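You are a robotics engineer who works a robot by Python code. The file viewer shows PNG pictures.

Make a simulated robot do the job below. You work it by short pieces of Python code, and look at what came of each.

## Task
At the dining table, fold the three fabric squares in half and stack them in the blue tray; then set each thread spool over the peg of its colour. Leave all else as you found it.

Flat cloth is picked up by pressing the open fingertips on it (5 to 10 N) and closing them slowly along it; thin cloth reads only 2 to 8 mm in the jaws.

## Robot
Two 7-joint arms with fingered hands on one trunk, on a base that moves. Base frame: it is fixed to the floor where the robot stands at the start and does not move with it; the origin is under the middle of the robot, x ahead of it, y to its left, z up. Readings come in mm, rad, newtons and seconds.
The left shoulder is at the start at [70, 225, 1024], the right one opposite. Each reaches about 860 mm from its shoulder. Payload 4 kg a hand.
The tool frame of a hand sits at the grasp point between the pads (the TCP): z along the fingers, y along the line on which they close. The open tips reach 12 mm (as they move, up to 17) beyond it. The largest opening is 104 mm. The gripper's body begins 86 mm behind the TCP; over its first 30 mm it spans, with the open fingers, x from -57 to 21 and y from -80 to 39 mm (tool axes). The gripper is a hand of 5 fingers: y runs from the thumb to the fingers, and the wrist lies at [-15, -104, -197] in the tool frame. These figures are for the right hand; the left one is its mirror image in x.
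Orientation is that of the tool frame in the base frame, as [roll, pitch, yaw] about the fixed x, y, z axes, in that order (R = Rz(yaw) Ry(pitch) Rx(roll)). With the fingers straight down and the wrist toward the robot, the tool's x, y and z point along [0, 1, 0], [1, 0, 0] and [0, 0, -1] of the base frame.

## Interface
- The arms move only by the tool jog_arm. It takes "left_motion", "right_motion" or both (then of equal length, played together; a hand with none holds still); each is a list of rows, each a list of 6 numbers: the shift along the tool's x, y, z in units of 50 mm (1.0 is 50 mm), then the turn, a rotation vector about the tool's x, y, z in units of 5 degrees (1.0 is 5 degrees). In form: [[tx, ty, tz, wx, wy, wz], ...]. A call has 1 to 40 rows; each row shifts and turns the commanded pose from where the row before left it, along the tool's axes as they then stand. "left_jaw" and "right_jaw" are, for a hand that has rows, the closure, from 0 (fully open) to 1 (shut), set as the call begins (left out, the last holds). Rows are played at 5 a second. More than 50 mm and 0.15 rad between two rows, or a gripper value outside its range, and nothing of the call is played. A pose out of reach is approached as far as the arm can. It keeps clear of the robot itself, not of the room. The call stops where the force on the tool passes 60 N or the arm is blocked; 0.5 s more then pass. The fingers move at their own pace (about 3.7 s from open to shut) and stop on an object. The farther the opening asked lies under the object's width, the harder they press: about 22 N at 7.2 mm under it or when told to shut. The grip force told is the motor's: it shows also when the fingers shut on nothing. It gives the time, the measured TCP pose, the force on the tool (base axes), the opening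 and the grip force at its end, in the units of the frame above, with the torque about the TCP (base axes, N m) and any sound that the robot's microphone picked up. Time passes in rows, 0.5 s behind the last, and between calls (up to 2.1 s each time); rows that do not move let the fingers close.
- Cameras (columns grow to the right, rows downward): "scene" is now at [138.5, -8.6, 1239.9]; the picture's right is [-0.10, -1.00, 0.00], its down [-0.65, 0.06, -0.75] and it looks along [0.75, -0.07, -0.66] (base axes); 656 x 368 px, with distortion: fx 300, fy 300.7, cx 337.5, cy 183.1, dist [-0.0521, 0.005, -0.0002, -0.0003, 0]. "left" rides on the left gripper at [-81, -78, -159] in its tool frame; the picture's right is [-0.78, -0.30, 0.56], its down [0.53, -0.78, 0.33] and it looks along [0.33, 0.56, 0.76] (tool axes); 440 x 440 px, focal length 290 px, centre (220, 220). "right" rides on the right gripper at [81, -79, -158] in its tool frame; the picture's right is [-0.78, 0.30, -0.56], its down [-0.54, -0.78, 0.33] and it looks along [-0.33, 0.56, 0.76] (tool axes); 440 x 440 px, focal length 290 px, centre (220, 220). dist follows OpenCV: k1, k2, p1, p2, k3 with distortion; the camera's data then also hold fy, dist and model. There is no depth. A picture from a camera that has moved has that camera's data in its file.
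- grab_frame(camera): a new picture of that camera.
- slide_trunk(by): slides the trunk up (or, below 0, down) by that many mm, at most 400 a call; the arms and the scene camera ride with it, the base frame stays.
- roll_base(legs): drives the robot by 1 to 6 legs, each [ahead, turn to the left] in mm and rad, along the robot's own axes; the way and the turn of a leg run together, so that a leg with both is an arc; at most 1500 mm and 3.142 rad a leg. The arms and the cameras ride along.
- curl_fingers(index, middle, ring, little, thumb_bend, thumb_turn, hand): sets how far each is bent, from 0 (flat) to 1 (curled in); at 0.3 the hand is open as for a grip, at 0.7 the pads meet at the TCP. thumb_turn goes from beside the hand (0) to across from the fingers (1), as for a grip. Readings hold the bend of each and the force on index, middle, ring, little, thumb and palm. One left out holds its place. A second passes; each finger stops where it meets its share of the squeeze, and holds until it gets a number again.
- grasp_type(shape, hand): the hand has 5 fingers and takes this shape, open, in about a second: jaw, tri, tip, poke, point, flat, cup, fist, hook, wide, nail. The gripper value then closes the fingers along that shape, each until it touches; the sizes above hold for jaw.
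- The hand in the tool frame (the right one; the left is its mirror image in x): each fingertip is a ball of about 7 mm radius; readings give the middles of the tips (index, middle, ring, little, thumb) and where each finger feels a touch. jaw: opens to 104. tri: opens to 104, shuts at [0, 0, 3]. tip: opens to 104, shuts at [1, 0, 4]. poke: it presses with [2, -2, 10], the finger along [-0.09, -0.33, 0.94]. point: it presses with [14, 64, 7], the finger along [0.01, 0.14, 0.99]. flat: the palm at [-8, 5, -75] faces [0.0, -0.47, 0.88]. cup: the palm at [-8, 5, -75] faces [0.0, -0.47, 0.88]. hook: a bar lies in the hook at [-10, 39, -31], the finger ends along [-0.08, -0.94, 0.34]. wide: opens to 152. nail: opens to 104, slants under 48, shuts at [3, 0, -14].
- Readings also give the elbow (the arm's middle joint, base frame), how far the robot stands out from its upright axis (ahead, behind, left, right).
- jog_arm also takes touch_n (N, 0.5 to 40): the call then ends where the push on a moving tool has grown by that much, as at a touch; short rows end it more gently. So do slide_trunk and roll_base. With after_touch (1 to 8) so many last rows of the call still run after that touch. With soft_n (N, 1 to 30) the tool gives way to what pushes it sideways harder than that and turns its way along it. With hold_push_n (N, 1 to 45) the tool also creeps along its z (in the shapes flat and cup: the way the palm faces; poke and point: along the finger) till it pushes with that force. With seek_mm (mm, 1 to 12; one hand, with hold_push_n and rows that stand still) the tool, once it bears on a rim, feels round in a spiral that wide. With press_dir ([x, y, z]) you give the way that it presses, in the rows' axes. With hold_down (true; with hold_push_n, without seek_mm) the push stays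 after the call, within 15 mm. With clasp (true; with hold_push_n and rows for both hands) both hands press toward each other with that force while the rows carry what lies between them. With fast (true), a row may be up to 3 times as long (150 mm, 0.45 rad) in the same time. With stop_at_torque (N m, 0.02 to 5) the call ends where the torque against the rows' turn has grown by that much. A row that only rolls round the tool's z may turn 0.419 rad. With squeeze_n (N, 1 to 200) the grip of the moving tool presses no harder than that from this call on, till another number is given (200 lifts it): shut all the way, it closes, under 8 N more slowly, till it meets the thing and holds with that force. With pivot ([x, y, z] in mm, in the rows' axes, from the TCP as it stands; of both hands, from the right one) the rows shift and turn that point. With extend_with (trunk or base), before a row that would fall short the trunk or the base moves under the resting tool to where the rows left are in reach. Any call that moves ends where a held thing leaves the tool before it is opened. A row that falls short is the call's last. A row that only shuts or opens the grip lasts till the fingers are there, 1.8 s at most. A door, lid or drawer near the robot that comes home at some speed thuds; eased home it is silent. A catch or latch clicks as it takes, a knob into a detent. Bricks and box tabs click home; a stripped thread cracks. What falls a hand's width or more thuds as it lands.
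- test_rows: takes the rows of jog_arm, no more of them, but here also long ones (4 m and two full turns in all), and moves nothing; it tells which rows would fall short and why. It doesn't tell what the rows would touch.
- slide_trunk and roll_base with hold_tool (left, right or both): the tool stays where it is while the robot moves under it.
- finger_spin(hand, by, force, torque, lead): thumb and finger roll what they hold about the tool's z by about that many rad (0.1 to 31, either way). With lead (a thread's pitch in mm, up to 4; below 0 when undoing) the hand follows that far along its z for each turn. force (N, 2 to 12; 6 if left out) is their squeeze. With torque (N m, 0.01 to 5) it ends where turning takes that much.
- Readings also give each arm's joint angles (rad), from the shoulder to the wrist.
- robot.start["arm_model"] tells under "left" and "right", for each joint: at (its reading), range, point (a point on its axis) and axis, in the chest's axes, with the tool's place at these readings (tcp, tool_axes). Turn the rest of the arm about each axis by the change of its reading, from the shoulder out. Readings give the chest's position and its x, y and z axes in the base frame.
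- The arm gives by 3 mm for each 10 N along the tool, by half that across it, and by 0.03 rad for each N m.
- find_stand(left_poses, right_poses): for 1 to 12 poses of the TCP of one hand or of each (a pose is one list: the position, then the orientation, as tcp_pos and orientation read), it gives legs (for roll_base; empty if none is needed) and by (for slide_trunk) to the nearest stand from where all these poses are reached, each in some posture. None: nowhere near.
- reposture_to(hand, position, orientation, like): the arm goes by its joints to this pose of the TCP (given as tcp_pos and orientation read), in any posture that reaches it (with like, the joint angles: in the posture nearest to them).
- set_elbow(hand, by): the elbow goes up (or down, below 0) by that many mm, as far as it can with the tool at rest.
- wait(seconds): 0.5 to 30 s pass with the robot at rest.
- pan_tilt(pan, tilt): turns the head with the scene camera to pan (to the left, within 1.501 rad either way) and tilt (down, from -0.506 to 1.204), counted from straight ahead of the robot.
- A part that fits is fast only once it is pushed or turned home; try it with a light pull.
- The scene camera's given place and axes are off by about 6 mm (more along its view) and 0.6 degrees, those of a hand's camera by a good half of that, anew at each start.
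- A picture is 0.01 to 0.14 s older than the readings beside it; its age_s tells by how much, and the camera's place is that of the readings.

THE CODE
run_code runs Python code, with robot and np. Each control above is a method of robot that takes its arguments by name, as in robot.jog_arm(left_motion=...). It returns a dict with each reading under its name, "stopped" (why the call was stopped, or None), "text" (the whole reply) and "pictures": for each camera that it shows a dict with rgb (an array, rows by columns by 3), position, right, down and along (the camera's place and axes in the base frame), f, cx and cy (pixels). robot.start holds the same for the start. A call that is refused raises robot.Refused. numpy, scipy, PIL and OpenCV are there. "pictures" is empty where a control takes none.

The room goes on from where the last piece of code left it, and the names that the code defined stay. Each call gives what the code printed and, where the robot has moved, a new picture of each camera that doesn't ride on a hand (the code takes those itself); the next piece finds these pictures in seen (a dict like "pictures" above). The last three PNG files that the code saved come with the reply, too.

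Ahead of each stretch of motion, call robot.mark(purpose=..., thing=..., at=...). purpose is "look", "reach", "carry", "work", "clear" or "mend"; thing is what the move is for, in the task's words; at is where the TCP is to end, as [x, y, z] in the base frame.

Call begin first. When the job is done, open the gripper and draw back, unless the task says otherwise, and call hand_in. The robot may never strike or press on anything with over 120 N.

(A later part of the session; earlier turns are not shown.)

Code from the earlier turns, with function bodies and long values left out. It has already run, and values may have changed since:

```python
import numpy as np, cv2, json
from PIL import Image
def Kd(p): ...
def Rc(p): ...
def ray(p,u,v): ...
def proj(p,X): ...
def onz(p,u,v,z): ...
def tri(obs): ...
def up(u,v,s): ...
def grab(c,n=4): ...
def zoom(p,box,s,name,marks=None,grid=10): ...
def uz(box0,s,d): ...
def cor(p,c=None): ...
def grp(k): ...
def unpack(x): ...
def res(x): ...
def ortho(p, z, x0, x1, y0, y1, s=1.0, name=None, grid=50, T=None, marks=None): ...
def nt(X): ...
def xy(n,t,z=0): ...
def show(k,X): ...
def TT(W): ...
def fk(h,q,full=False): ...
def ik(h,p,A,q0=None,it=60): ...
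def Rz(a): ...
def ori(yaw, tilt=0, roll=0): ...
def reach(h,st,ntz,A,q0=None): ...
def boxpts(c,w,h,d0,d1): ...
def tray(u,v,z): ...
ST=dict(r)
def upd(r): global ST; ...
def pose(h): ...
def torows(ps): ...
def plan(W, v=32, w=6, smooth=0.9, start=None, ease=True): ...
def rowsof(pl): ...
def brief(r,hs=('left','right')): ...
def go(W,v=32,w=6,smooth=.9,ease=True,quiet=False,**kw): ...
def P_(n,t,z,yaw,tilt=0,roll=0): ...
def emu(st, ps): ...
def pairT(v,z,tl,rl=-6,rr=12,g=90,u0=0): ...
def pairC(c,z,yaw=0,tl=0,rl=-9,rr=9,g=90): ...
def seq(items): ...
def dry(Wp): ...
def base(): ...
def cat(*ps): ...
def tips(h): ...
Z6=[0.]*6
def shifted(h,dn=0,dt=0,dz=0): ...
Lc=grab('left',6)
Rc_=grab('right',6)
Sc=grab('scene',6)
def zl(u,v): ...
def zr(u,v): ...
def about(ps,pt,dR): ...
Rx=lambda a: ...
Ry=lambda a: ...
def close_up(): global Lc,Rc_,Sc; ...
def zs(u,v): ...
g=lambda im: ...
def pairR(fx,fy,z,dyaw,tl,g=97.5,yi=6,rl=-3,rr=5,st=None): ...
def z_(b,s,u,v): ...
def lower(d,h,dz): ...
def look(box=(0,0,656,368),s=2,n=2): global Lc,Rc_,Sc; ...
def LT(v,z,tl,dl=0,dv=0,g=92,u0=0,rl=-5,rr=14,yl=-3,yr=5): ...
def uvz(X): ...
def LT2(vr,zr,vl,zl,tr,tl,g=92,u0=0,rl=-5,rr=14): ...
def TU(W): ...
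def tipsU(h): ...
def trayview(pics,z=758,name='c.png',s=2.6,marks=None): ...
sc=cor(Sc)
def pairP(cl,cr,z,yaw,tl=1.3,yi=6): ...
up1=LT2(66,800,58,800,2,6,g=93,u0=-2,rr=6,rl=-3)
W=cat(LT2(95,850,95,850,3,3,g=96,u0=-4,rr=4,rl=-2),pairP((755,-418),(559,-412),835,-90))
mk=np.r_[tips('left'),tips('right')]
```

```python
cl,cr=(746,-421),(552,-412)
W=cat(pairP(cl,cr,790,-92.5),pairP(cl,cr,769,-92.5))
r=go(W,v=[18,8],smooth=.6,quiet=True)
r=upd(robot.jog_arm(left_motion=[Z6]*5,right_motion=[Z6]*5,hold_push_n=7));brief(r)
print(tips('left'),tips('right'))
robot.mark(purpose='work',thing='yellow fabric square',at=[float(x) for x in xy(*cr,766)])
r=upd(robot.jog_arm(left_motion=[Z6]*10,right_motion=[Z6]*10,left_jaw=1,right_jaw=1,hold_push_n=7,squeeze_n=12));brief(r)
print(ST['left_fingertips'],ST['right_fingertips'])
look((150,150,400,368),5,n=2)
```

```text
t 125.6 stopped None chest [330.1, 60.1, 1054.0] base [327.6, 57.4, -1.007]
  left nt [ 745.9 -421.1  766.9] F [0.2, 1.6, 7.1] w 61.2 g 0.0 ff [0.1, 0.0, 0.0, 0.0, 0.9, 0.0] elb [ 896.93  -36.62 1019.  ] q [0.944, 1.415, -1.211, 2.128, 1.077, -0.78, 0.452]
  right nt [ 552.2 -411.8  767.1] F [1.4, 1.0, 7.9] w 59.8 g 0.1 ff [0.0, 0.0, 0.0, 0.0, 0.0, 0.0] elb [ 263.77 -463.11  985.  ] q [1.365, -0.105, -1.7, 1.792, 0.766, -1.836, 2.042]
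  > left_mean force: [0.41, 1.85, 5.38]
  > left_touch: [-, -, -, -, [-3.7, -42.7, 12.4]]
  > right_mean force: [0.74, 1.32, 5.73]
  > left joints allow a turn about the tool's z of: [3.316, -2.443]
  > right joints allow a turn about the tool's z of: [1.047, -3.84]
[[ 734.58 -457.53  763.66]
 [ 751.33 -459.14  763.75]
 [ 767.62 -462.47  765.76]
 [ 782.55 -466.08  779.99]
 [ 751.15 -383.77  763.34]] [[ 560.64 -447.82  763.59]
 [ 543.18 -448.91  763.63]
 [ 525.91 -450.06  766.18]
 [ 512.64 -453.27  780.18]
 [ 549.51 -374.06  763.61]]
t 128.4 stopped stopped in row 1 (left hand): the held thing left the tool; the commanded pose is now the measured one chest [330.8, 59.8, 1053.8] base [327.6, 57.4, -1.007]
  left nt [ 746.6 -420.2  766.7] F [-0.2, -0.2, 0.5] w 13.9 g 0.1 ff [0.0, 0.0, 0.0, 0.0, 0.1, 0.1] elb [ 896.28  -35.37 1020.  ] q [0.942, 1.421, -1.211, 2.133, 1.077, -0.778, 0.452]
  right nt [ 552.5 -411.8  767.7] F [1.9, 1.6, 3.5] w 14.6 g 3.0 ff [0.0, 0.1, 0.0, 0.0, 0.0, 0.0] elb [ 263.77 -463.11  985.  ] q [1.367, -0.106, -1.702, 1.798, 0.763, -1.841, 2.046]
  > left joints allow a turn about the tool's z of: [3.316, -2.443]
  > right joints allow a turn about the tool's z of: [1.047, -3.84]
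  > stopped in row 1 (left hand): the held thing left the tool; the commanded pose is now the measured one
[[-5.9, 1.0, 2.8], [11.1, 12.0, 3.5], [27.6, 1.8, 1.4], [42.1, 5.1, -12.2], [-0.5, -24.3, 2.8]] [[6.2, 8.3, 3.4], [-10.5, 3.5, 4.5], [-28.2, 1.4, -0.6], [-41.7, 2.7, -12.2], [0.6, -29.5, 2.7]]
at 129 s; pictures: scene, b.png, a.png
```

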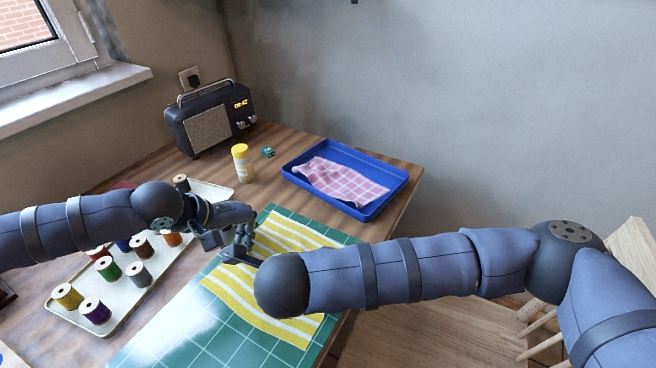

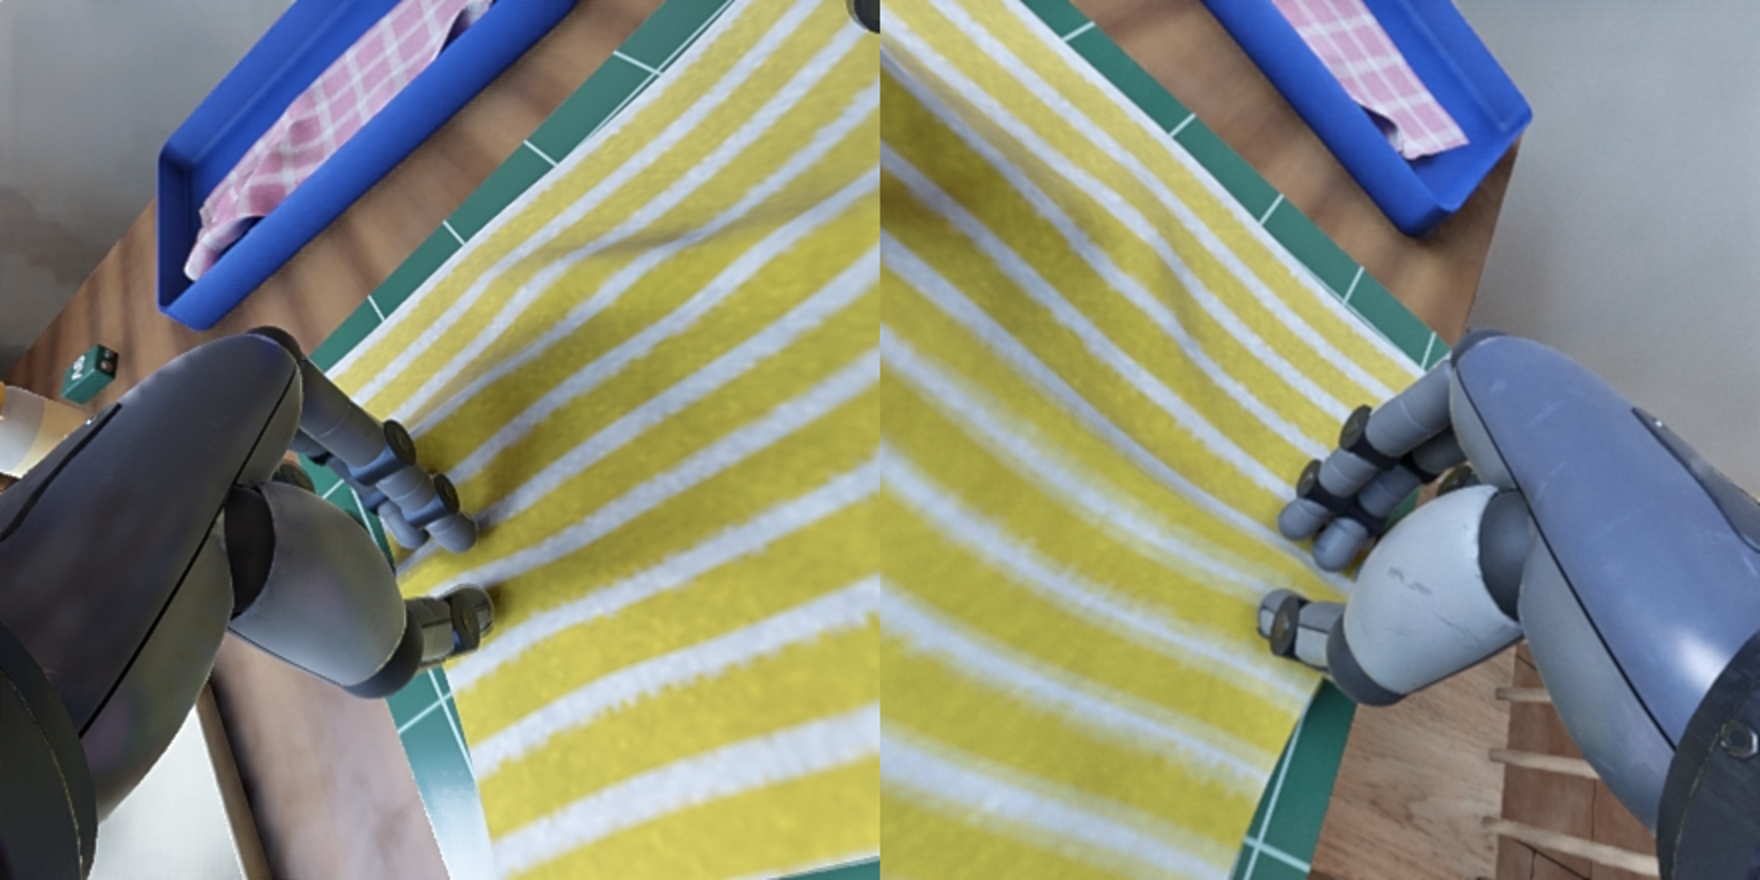

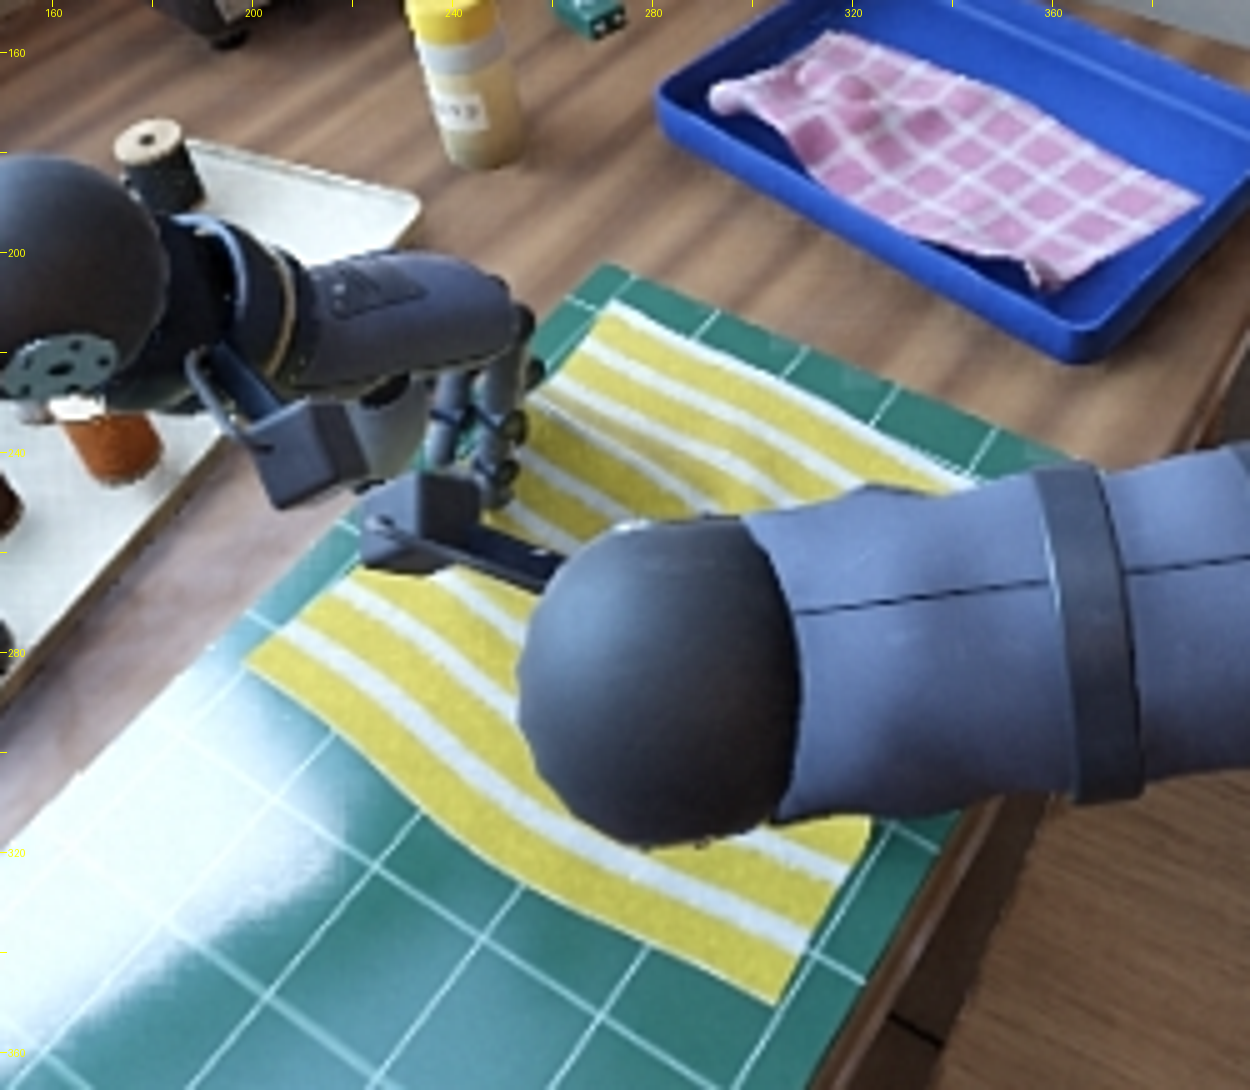

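```python
robot.mark(purpose='mend',thing='yellow fabric square',at=[float(x) for x in xy(552,-417,766)])
r=go({h:[shifted(h,dz=16)] for h in('left','right')},v=10,smooth=.3,quiet=True)
cl,cr=(746,-428),(552,-420)
r=go(cat(pairP(cl,cr,783,-92.5,0)),v=1.5,w=.25,left_jaw=.14,right_jaw=.14,quiet=True)
r=go(cat(pairP(cl,cr,770,-92.5,0)),v=6,smooth=.4,quiet=True)
def wrench(h):
    p,A=pose(h);return A.T@np.array(ST[h+'_wrist_force']),A.T@np.array(ST[h+'_wrist_torque'])
w0={h:wrench(h) for h in('left','right')}
r=upd(robot.jog_arm(left_motion=[Z6]*6,right_motion=[Z6]*6,hold_push_n=9));brief(r)
for h in w0:
    f_,t_=wrench(h);print(h,'dF',f_-w0[h][0],'dT',t_-w0[h][1],'centre of push y',1000*(t_-w0[h][1])[0]/(f_-w0[h][0])[2],ST[h+'_fingertips'])
print(tips('left'),tips('right'))
look((150,150,400,368),5,n=2)
```

```text
t 135.4 stopped None chest [329.8, 61.0, 1054.1] base [327.5, 57.4, -1.007]
  left nt [ 745.8 -427.9  766.3] F [1.0, 3.7, 8.8] w 89.8 g 0.0 ff [0.0, 0.0, 0.0, 0.1, 0.0, 0.1] elb [ 896.69  -43.9  1014.  ] q [0.941, 1.388, -1.196, 2.105, 1.079, -0.803, 0.45]
  right nt [ 553.2 -418.9  766.5] F [-0.7, 3.1, 11.2] w 89.8 g 5.2 ff [0.3, 0.0, 0.1, 0.0, 0.1, 0.0] elb [ 260.3 -464.1  982. ] q [1.356, -0.094, -1.688, 1.773, 0.759, -1.826, 2.012]
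  > left_mean force: [1.1, 3.48, 6.55]
  > right_mean force: [-0.57, 1.47, 6.82]
  > right_touch: [[4.3, 48.8, 12.3], -, -, -, -]
  > left joints allow a turn about the tool's z of: [3.316, -2.443]
  > right joints allow a turn about the tool's z of: [1.047, -3.84]
left dF [ 0.36 -1.35 -8.44] dT [-0.33  0.18 -0.09] centre of push y 39.47309775985094 [[-6.0, 52.3, 4.3], [10.8, 50.8, 3.7], [26.6, 52.3, -0.4], [43.5, 52.1, -16.1], [0.3, -53.1, 2.6]]
right dF [  0.11  -2.02 -11.63] dT [ 0.08  0.01 -0.  ] centre of push y -6.967642669904133 [[5.2, 48.6, 5.9], [-11.1, 50.6, 2.6], [-27.0, 49.2, -0.1], [-43.6, 48.7, -14.2], [0.7, -49.1, 3.6]]
[[ 732.42 -478.9   762.66]
 [ 749.26 -479.81  763.24]
 [ 764.69 -483.51  767.36]
 [ 781.47 -485.53  783.05]
 [ 753.72 -375.47  763.03]] [[ 561.3  -467.11  761.03]
 [ 545.14 -470.06  764.3 ]
 [ 529.18 -469.61  766.94]
 [ 512.53 -469.99  780.99]
 [ 550.9  -369.84  762.48]]
at 135 s; pictures: scene, b.png, a.png
```

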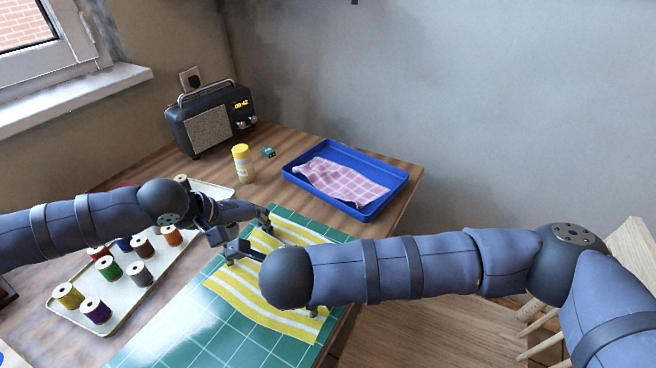

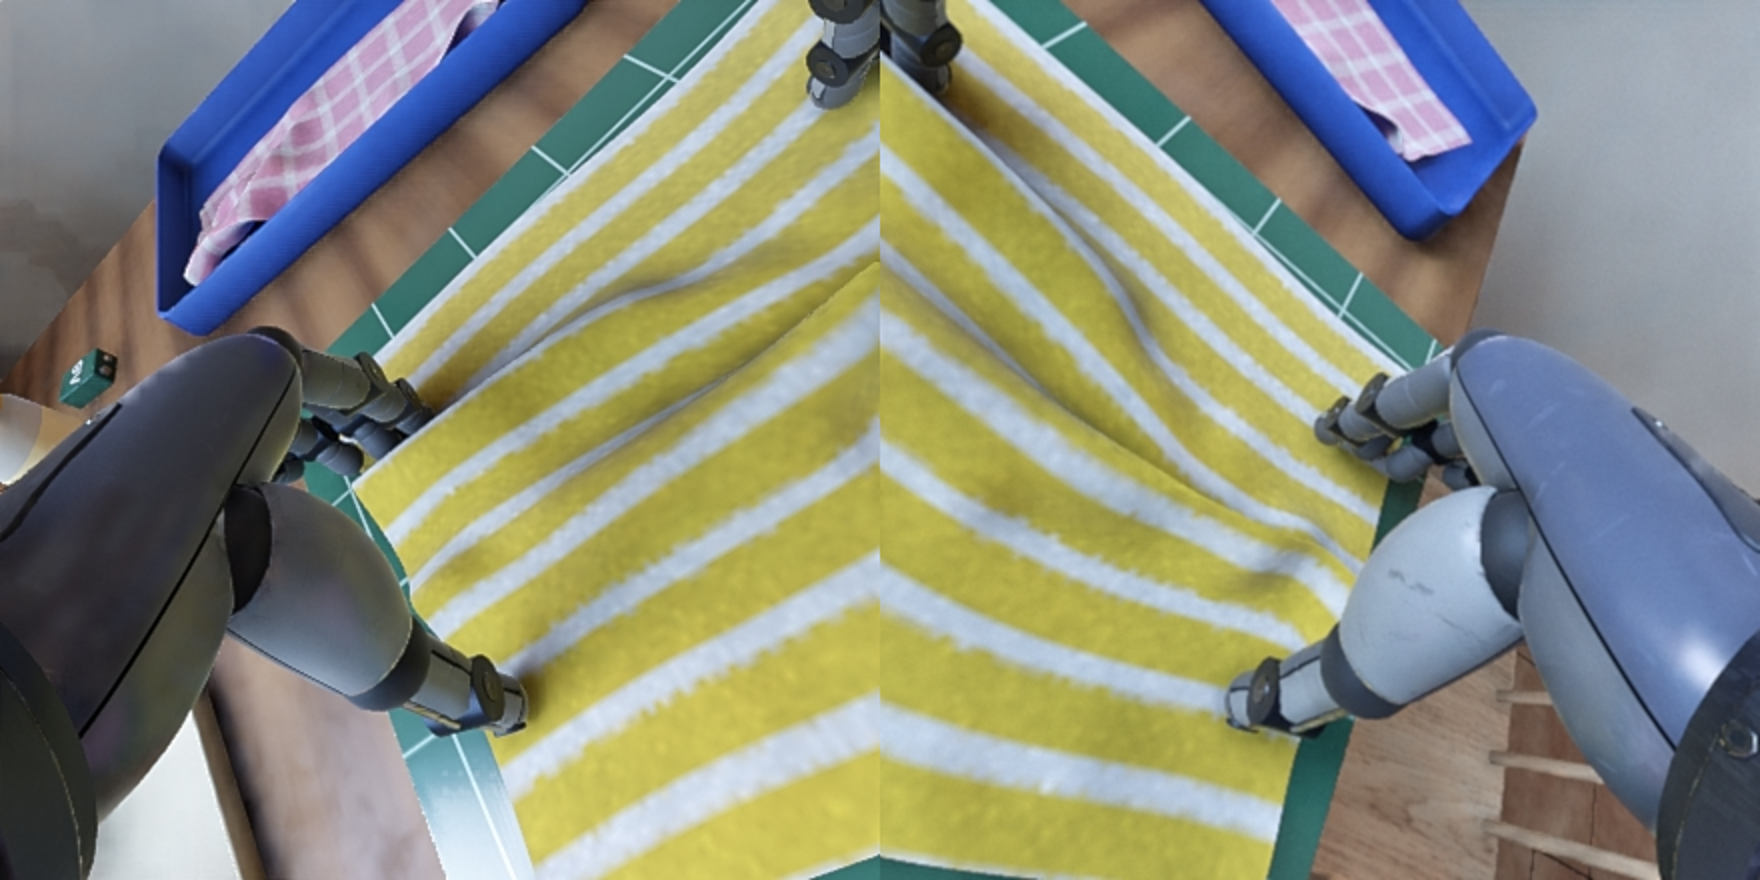

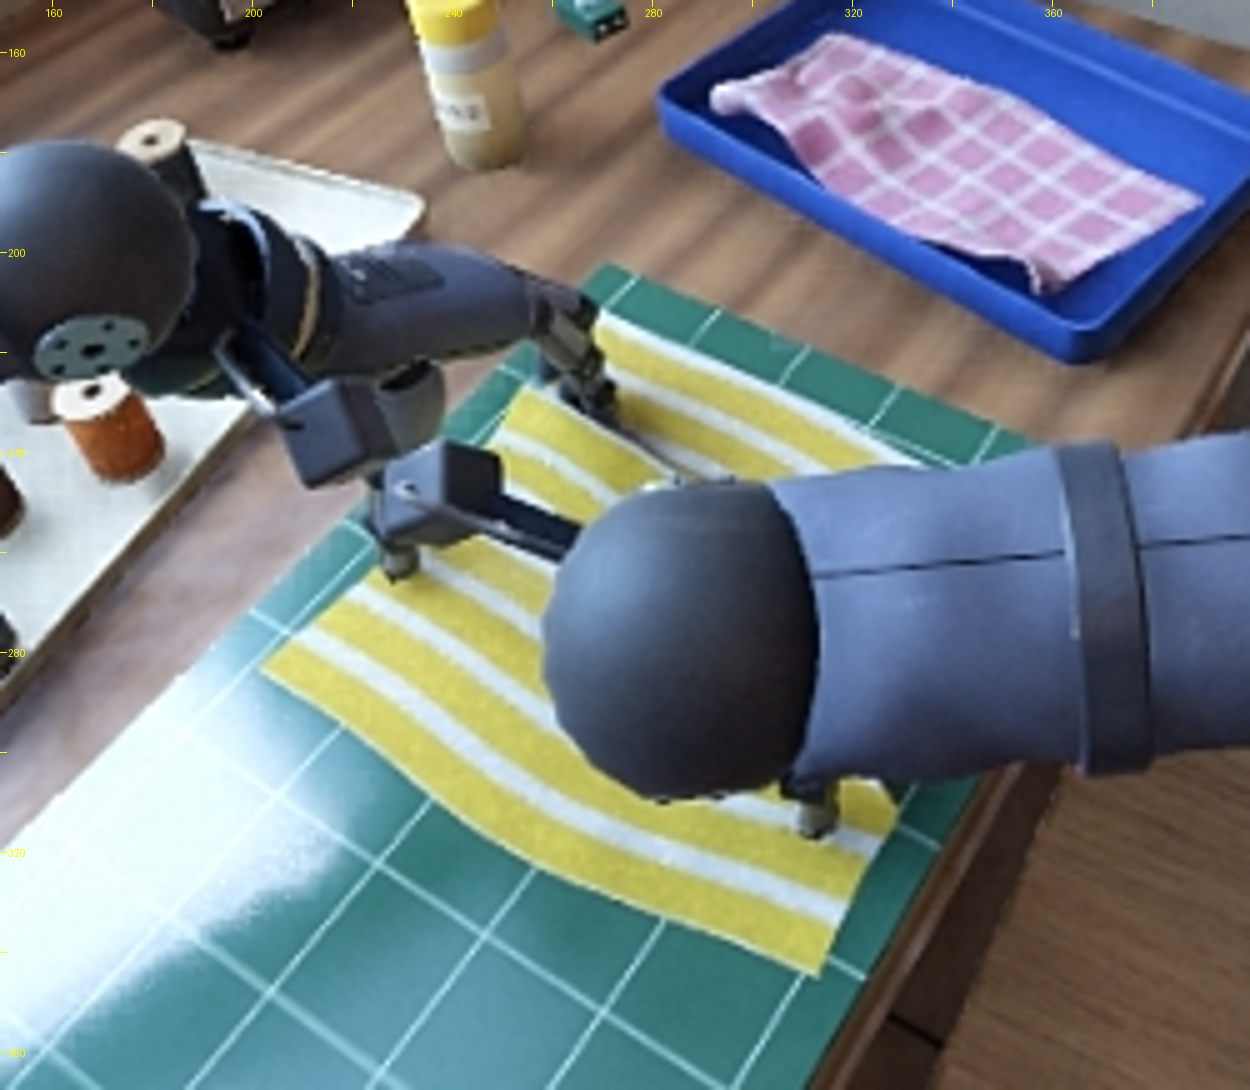

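```python
mk=np.r_[tips('left'),tips('right')]
Image.fromarray(np.hstack([np.array(ortho(p,756.5,500,820,-570,-260,1.9,None,T=TT,grid=20,marks=mk)) for p in (Sc,Lc,Rc_)])).save('c.png')
```

```text
at 135 s; pictures: c.png
```

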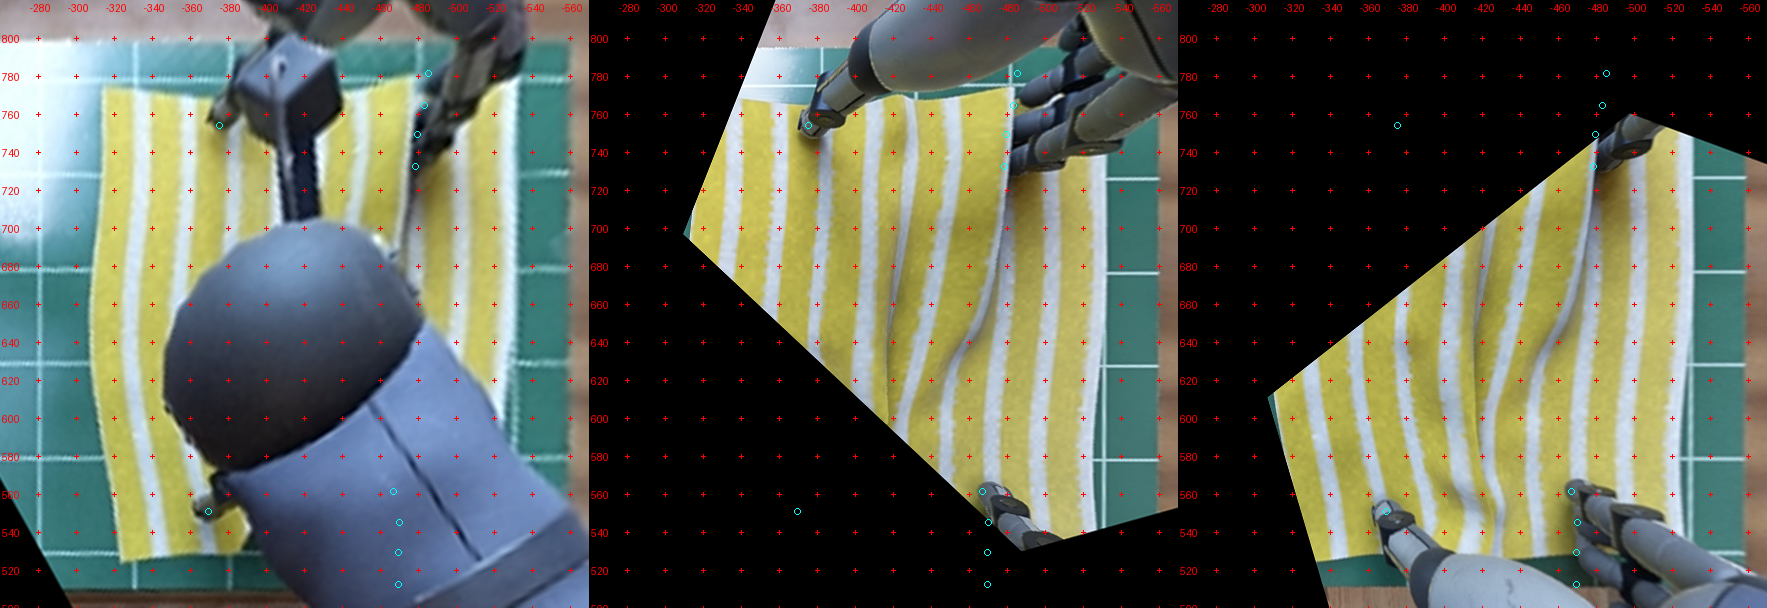

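```python
W={}
for h,d in(('left',25),('right',27)):
    a=about(pose(h),[0,52,4],Rx(8));W[h]=[a,(a[0]+xy(0,-d,0),a[1])]
r=go(W,v=4.5,w=3,smooth=.4,hold_push_n=6,quiet=True);print(r['stopped'])
r=go({h:[shifted(h,dz=22)] for h in('left','right')},v=12,smooth=.3,quiet=True)
cl,cr=(745,-434),(552,-434)
r=go(cat(pairP(cl,cr,795,-91,.4)),v=5,w=1.3,left_jaw=.55,right_jaw=.55)
look((150,150,400,368),5,n=2)
mk=np.r_[tips('left'),tips('right')]
Image.fromarray(np.hstack([np.array(ortho(p,756.5,500,820,-590,-280,1.9,None,T=TT,grid=20,marks=mk)) for p in (Sc,Lc,Rc_)])).save('c.png')
```

```text
stopped in row 3 (right hand): the held thing left the tool; the commanded pose is now the measured one
t 138.9 stopped None chest [331.3, 59.7, 1054.0] base [327.6, 57.4, -1.007]
  left nt [ 744.9 -434.2  795.2] F [-0.2, 1.3, -1.8] w 47.3 g 0.0 ff [0.0, 0.1, 0.0, 0.1, 0.1, 0.0] elb [ 896.72  -47.06 1017.  ] q [0.99, 1.382, -1.147, 2.124, 1.133, -0.895, 0.457]
  right nt [ 551.8 -434.2  794.7] F [0.9, 1.4, 1.0] w 45.9 g 0.1 ff [0.0, 0.1, 0.0, 0.1, 0.1, 0.1] elb [ 249.62 -471.16  996.  ] q [1.396, -0.059, -1.625, 1.792, 0.789, -1.829, 1.937]
  > left joints allow a turn about the tool's z of: [3.316, -2.443]
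  > right joints allow a turn about the tool's z of: [1.222, -3.84]
at 139 s; pictures: scene, b.png, a.png, c.png
```

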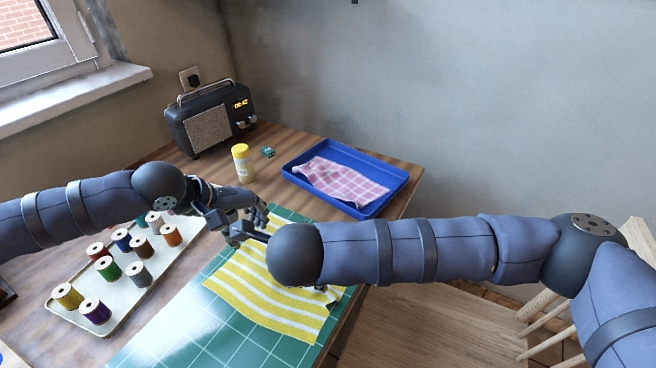

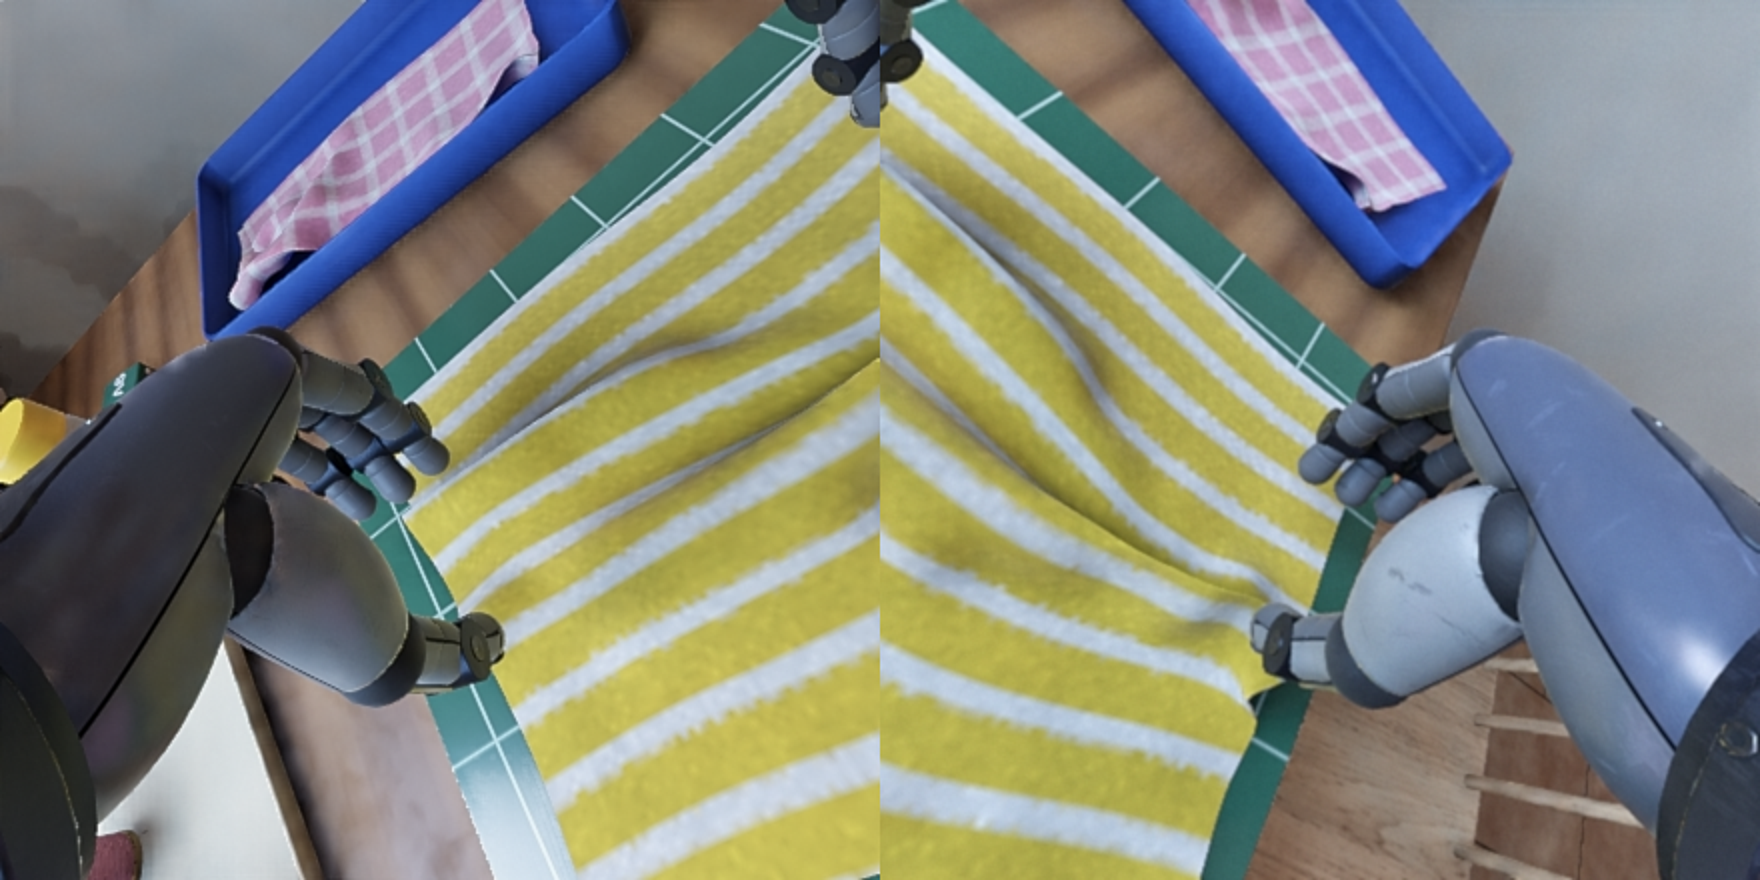

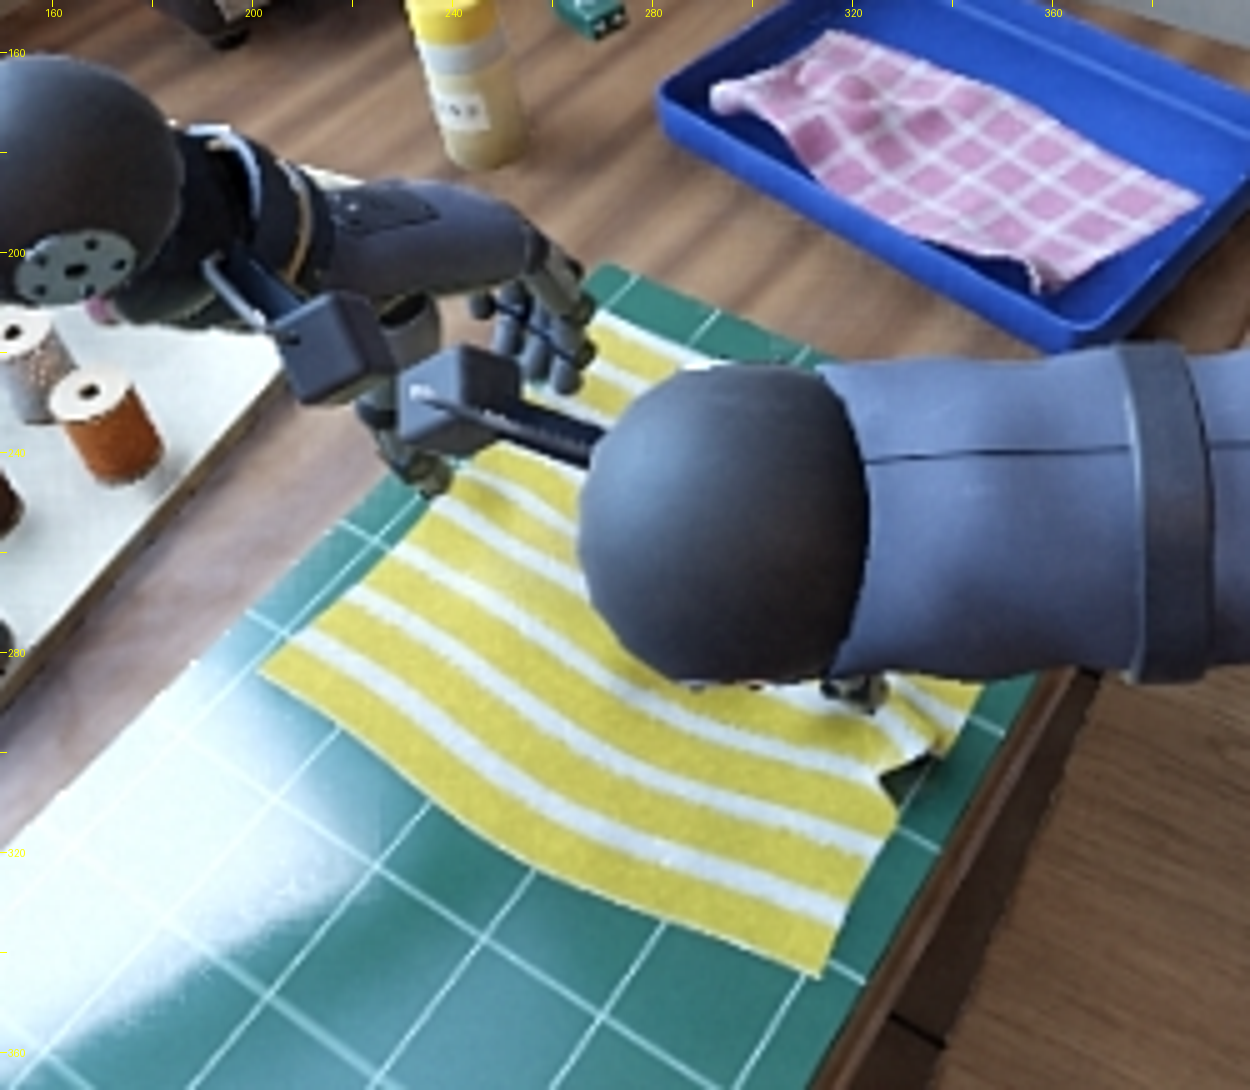

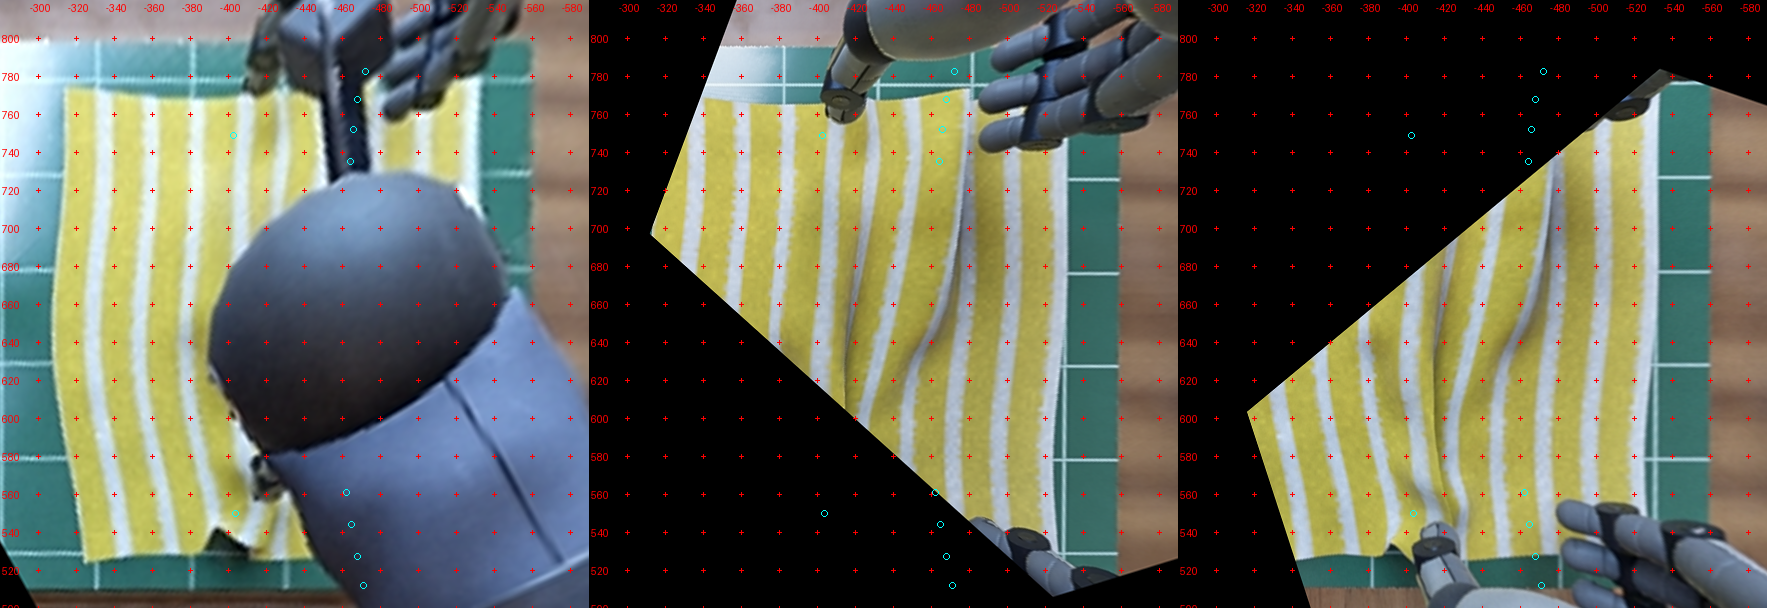

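```python
def fing(n,t,z,yaw,tl,y=30):
    A=ori(yaw,tl,0);return xy(n,t,z)-A@np.array([0,y,4.]),A
def go2(W,tries=3,**kw):
    # goes on to the last pose after a false 'held thing left' stop
    r=go(W,quiet=True,**kw)
    while r['stopped'] and 'held thing' in r['stopped'] and tries:
        print(r['stopped']);tries-=1
        kw2=dict(kw);kw2['v']=np.ravel(kw.get('v',32))[-1]
        r=go({h:x[-1:] for h,x in W.items()},quiet=True,**kw2)
    return r
W={'left':[fing(740,-503,786,-97,-11),fing(740,-503,766,-97,-11)],'right':[fing(555,-500,786,-85,-11),fing(555,-500,766,-85,-11)]}
dry(W)
r=go(W,v=[14,8],w=3,smooth=.6,quiet=True)
r=upd(robot.jog_arm(left_motion=[Z6]*3,right_motion=[Z6]*3,hold_push_n=6));brief(r)
r=go2({'left':[shifted('left',dt=-26)],'right':[shifted('right',dt=-36)]},v=4.5,smooth=.4,hold_push_n=6);brief(r)
look((150,150,400,368),5,n=2)
mk=np.r_[tips('left'),tips('right')]
Image.fromarray(np.hstack([np.array(ortho(p,756.5,500,820,-590,-280,1.9,None,T=TT,grid=20,marks=mk)) for p in (Sc,Lc,Rc_)])).save('c.png')
```

```text
['every row is in reach']
t 141.9 stopped None chest [330.5, 59.9, 1054.9] base [327.6, 57.4, -1.007]
  left nt [ 743.2 -474.4  772.3] F [-0.5, -0.8, 6.9] w 46.6 g 0.1 ff [0.0, 0.0, 0.0, 0.0, 0.1, 0.1] elb [ 885.16 -122.13  986.  ] q [1.063, 1.131, -1.161, 1.881, 1.192, -1.143, 0.367]
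  right nt [ 552.3 -470.7  772.8] F [-0.2, -0.3, 2.9] w 46.2 g 0.0 ff [0.0, 0.1, 0.1, 0.0, 0.0, 0.0] elb [ 229.12 -476.12  985.  ] q [1.356, 0.007, -1.56, 1.618, 0.911, -1.672, 1.744]
  > left_mean force: [-0.49, 0.05, 3.28]
  > right_mean force: [-0.08, -0.4, 1.99]
  > left joints allow a turn about the tool's z of: [3.142, -2.967]
  > right joints allow a turn about the tool's z of: [1.222, -2.967]
t 144.2 stopped None chest [329.4, 62.0, 1054.9] base [327.6, 57.4, -1.007]
  left nt [ 743.6 -495.8  772. ] F [-2.1, 8.8, 9.7] w 46.9 g 0.1 ff [0.0, 0.1, 0.0, 0.1, 0.1, 0.0] elb [ 878.42 -143.07  979.  ] q [1.082, 1.061, -1.159, 1.792, 1.192, -1.161, 0.335]
  right nt [ 552.4 -502.7  773. ] F [-0.8, 3.2, 7.2] w 46.9 g 0.0 ff [0.1, 0.1, 0.0, 0.0, 0.0, 0.0] elb [ 223.13 -478.39  986.  ] q [1.36, 0.028, -1.548, 1.536, 0.906, -1.616, 1.653]
  > left joints allow a turn about the tool's z of: [2.967, -2.967]
  > right joints allow a turn about the tool's z of: [1.047, -2.793]
at 144 s; pictures: scene, b.png, a.png, c.png
```

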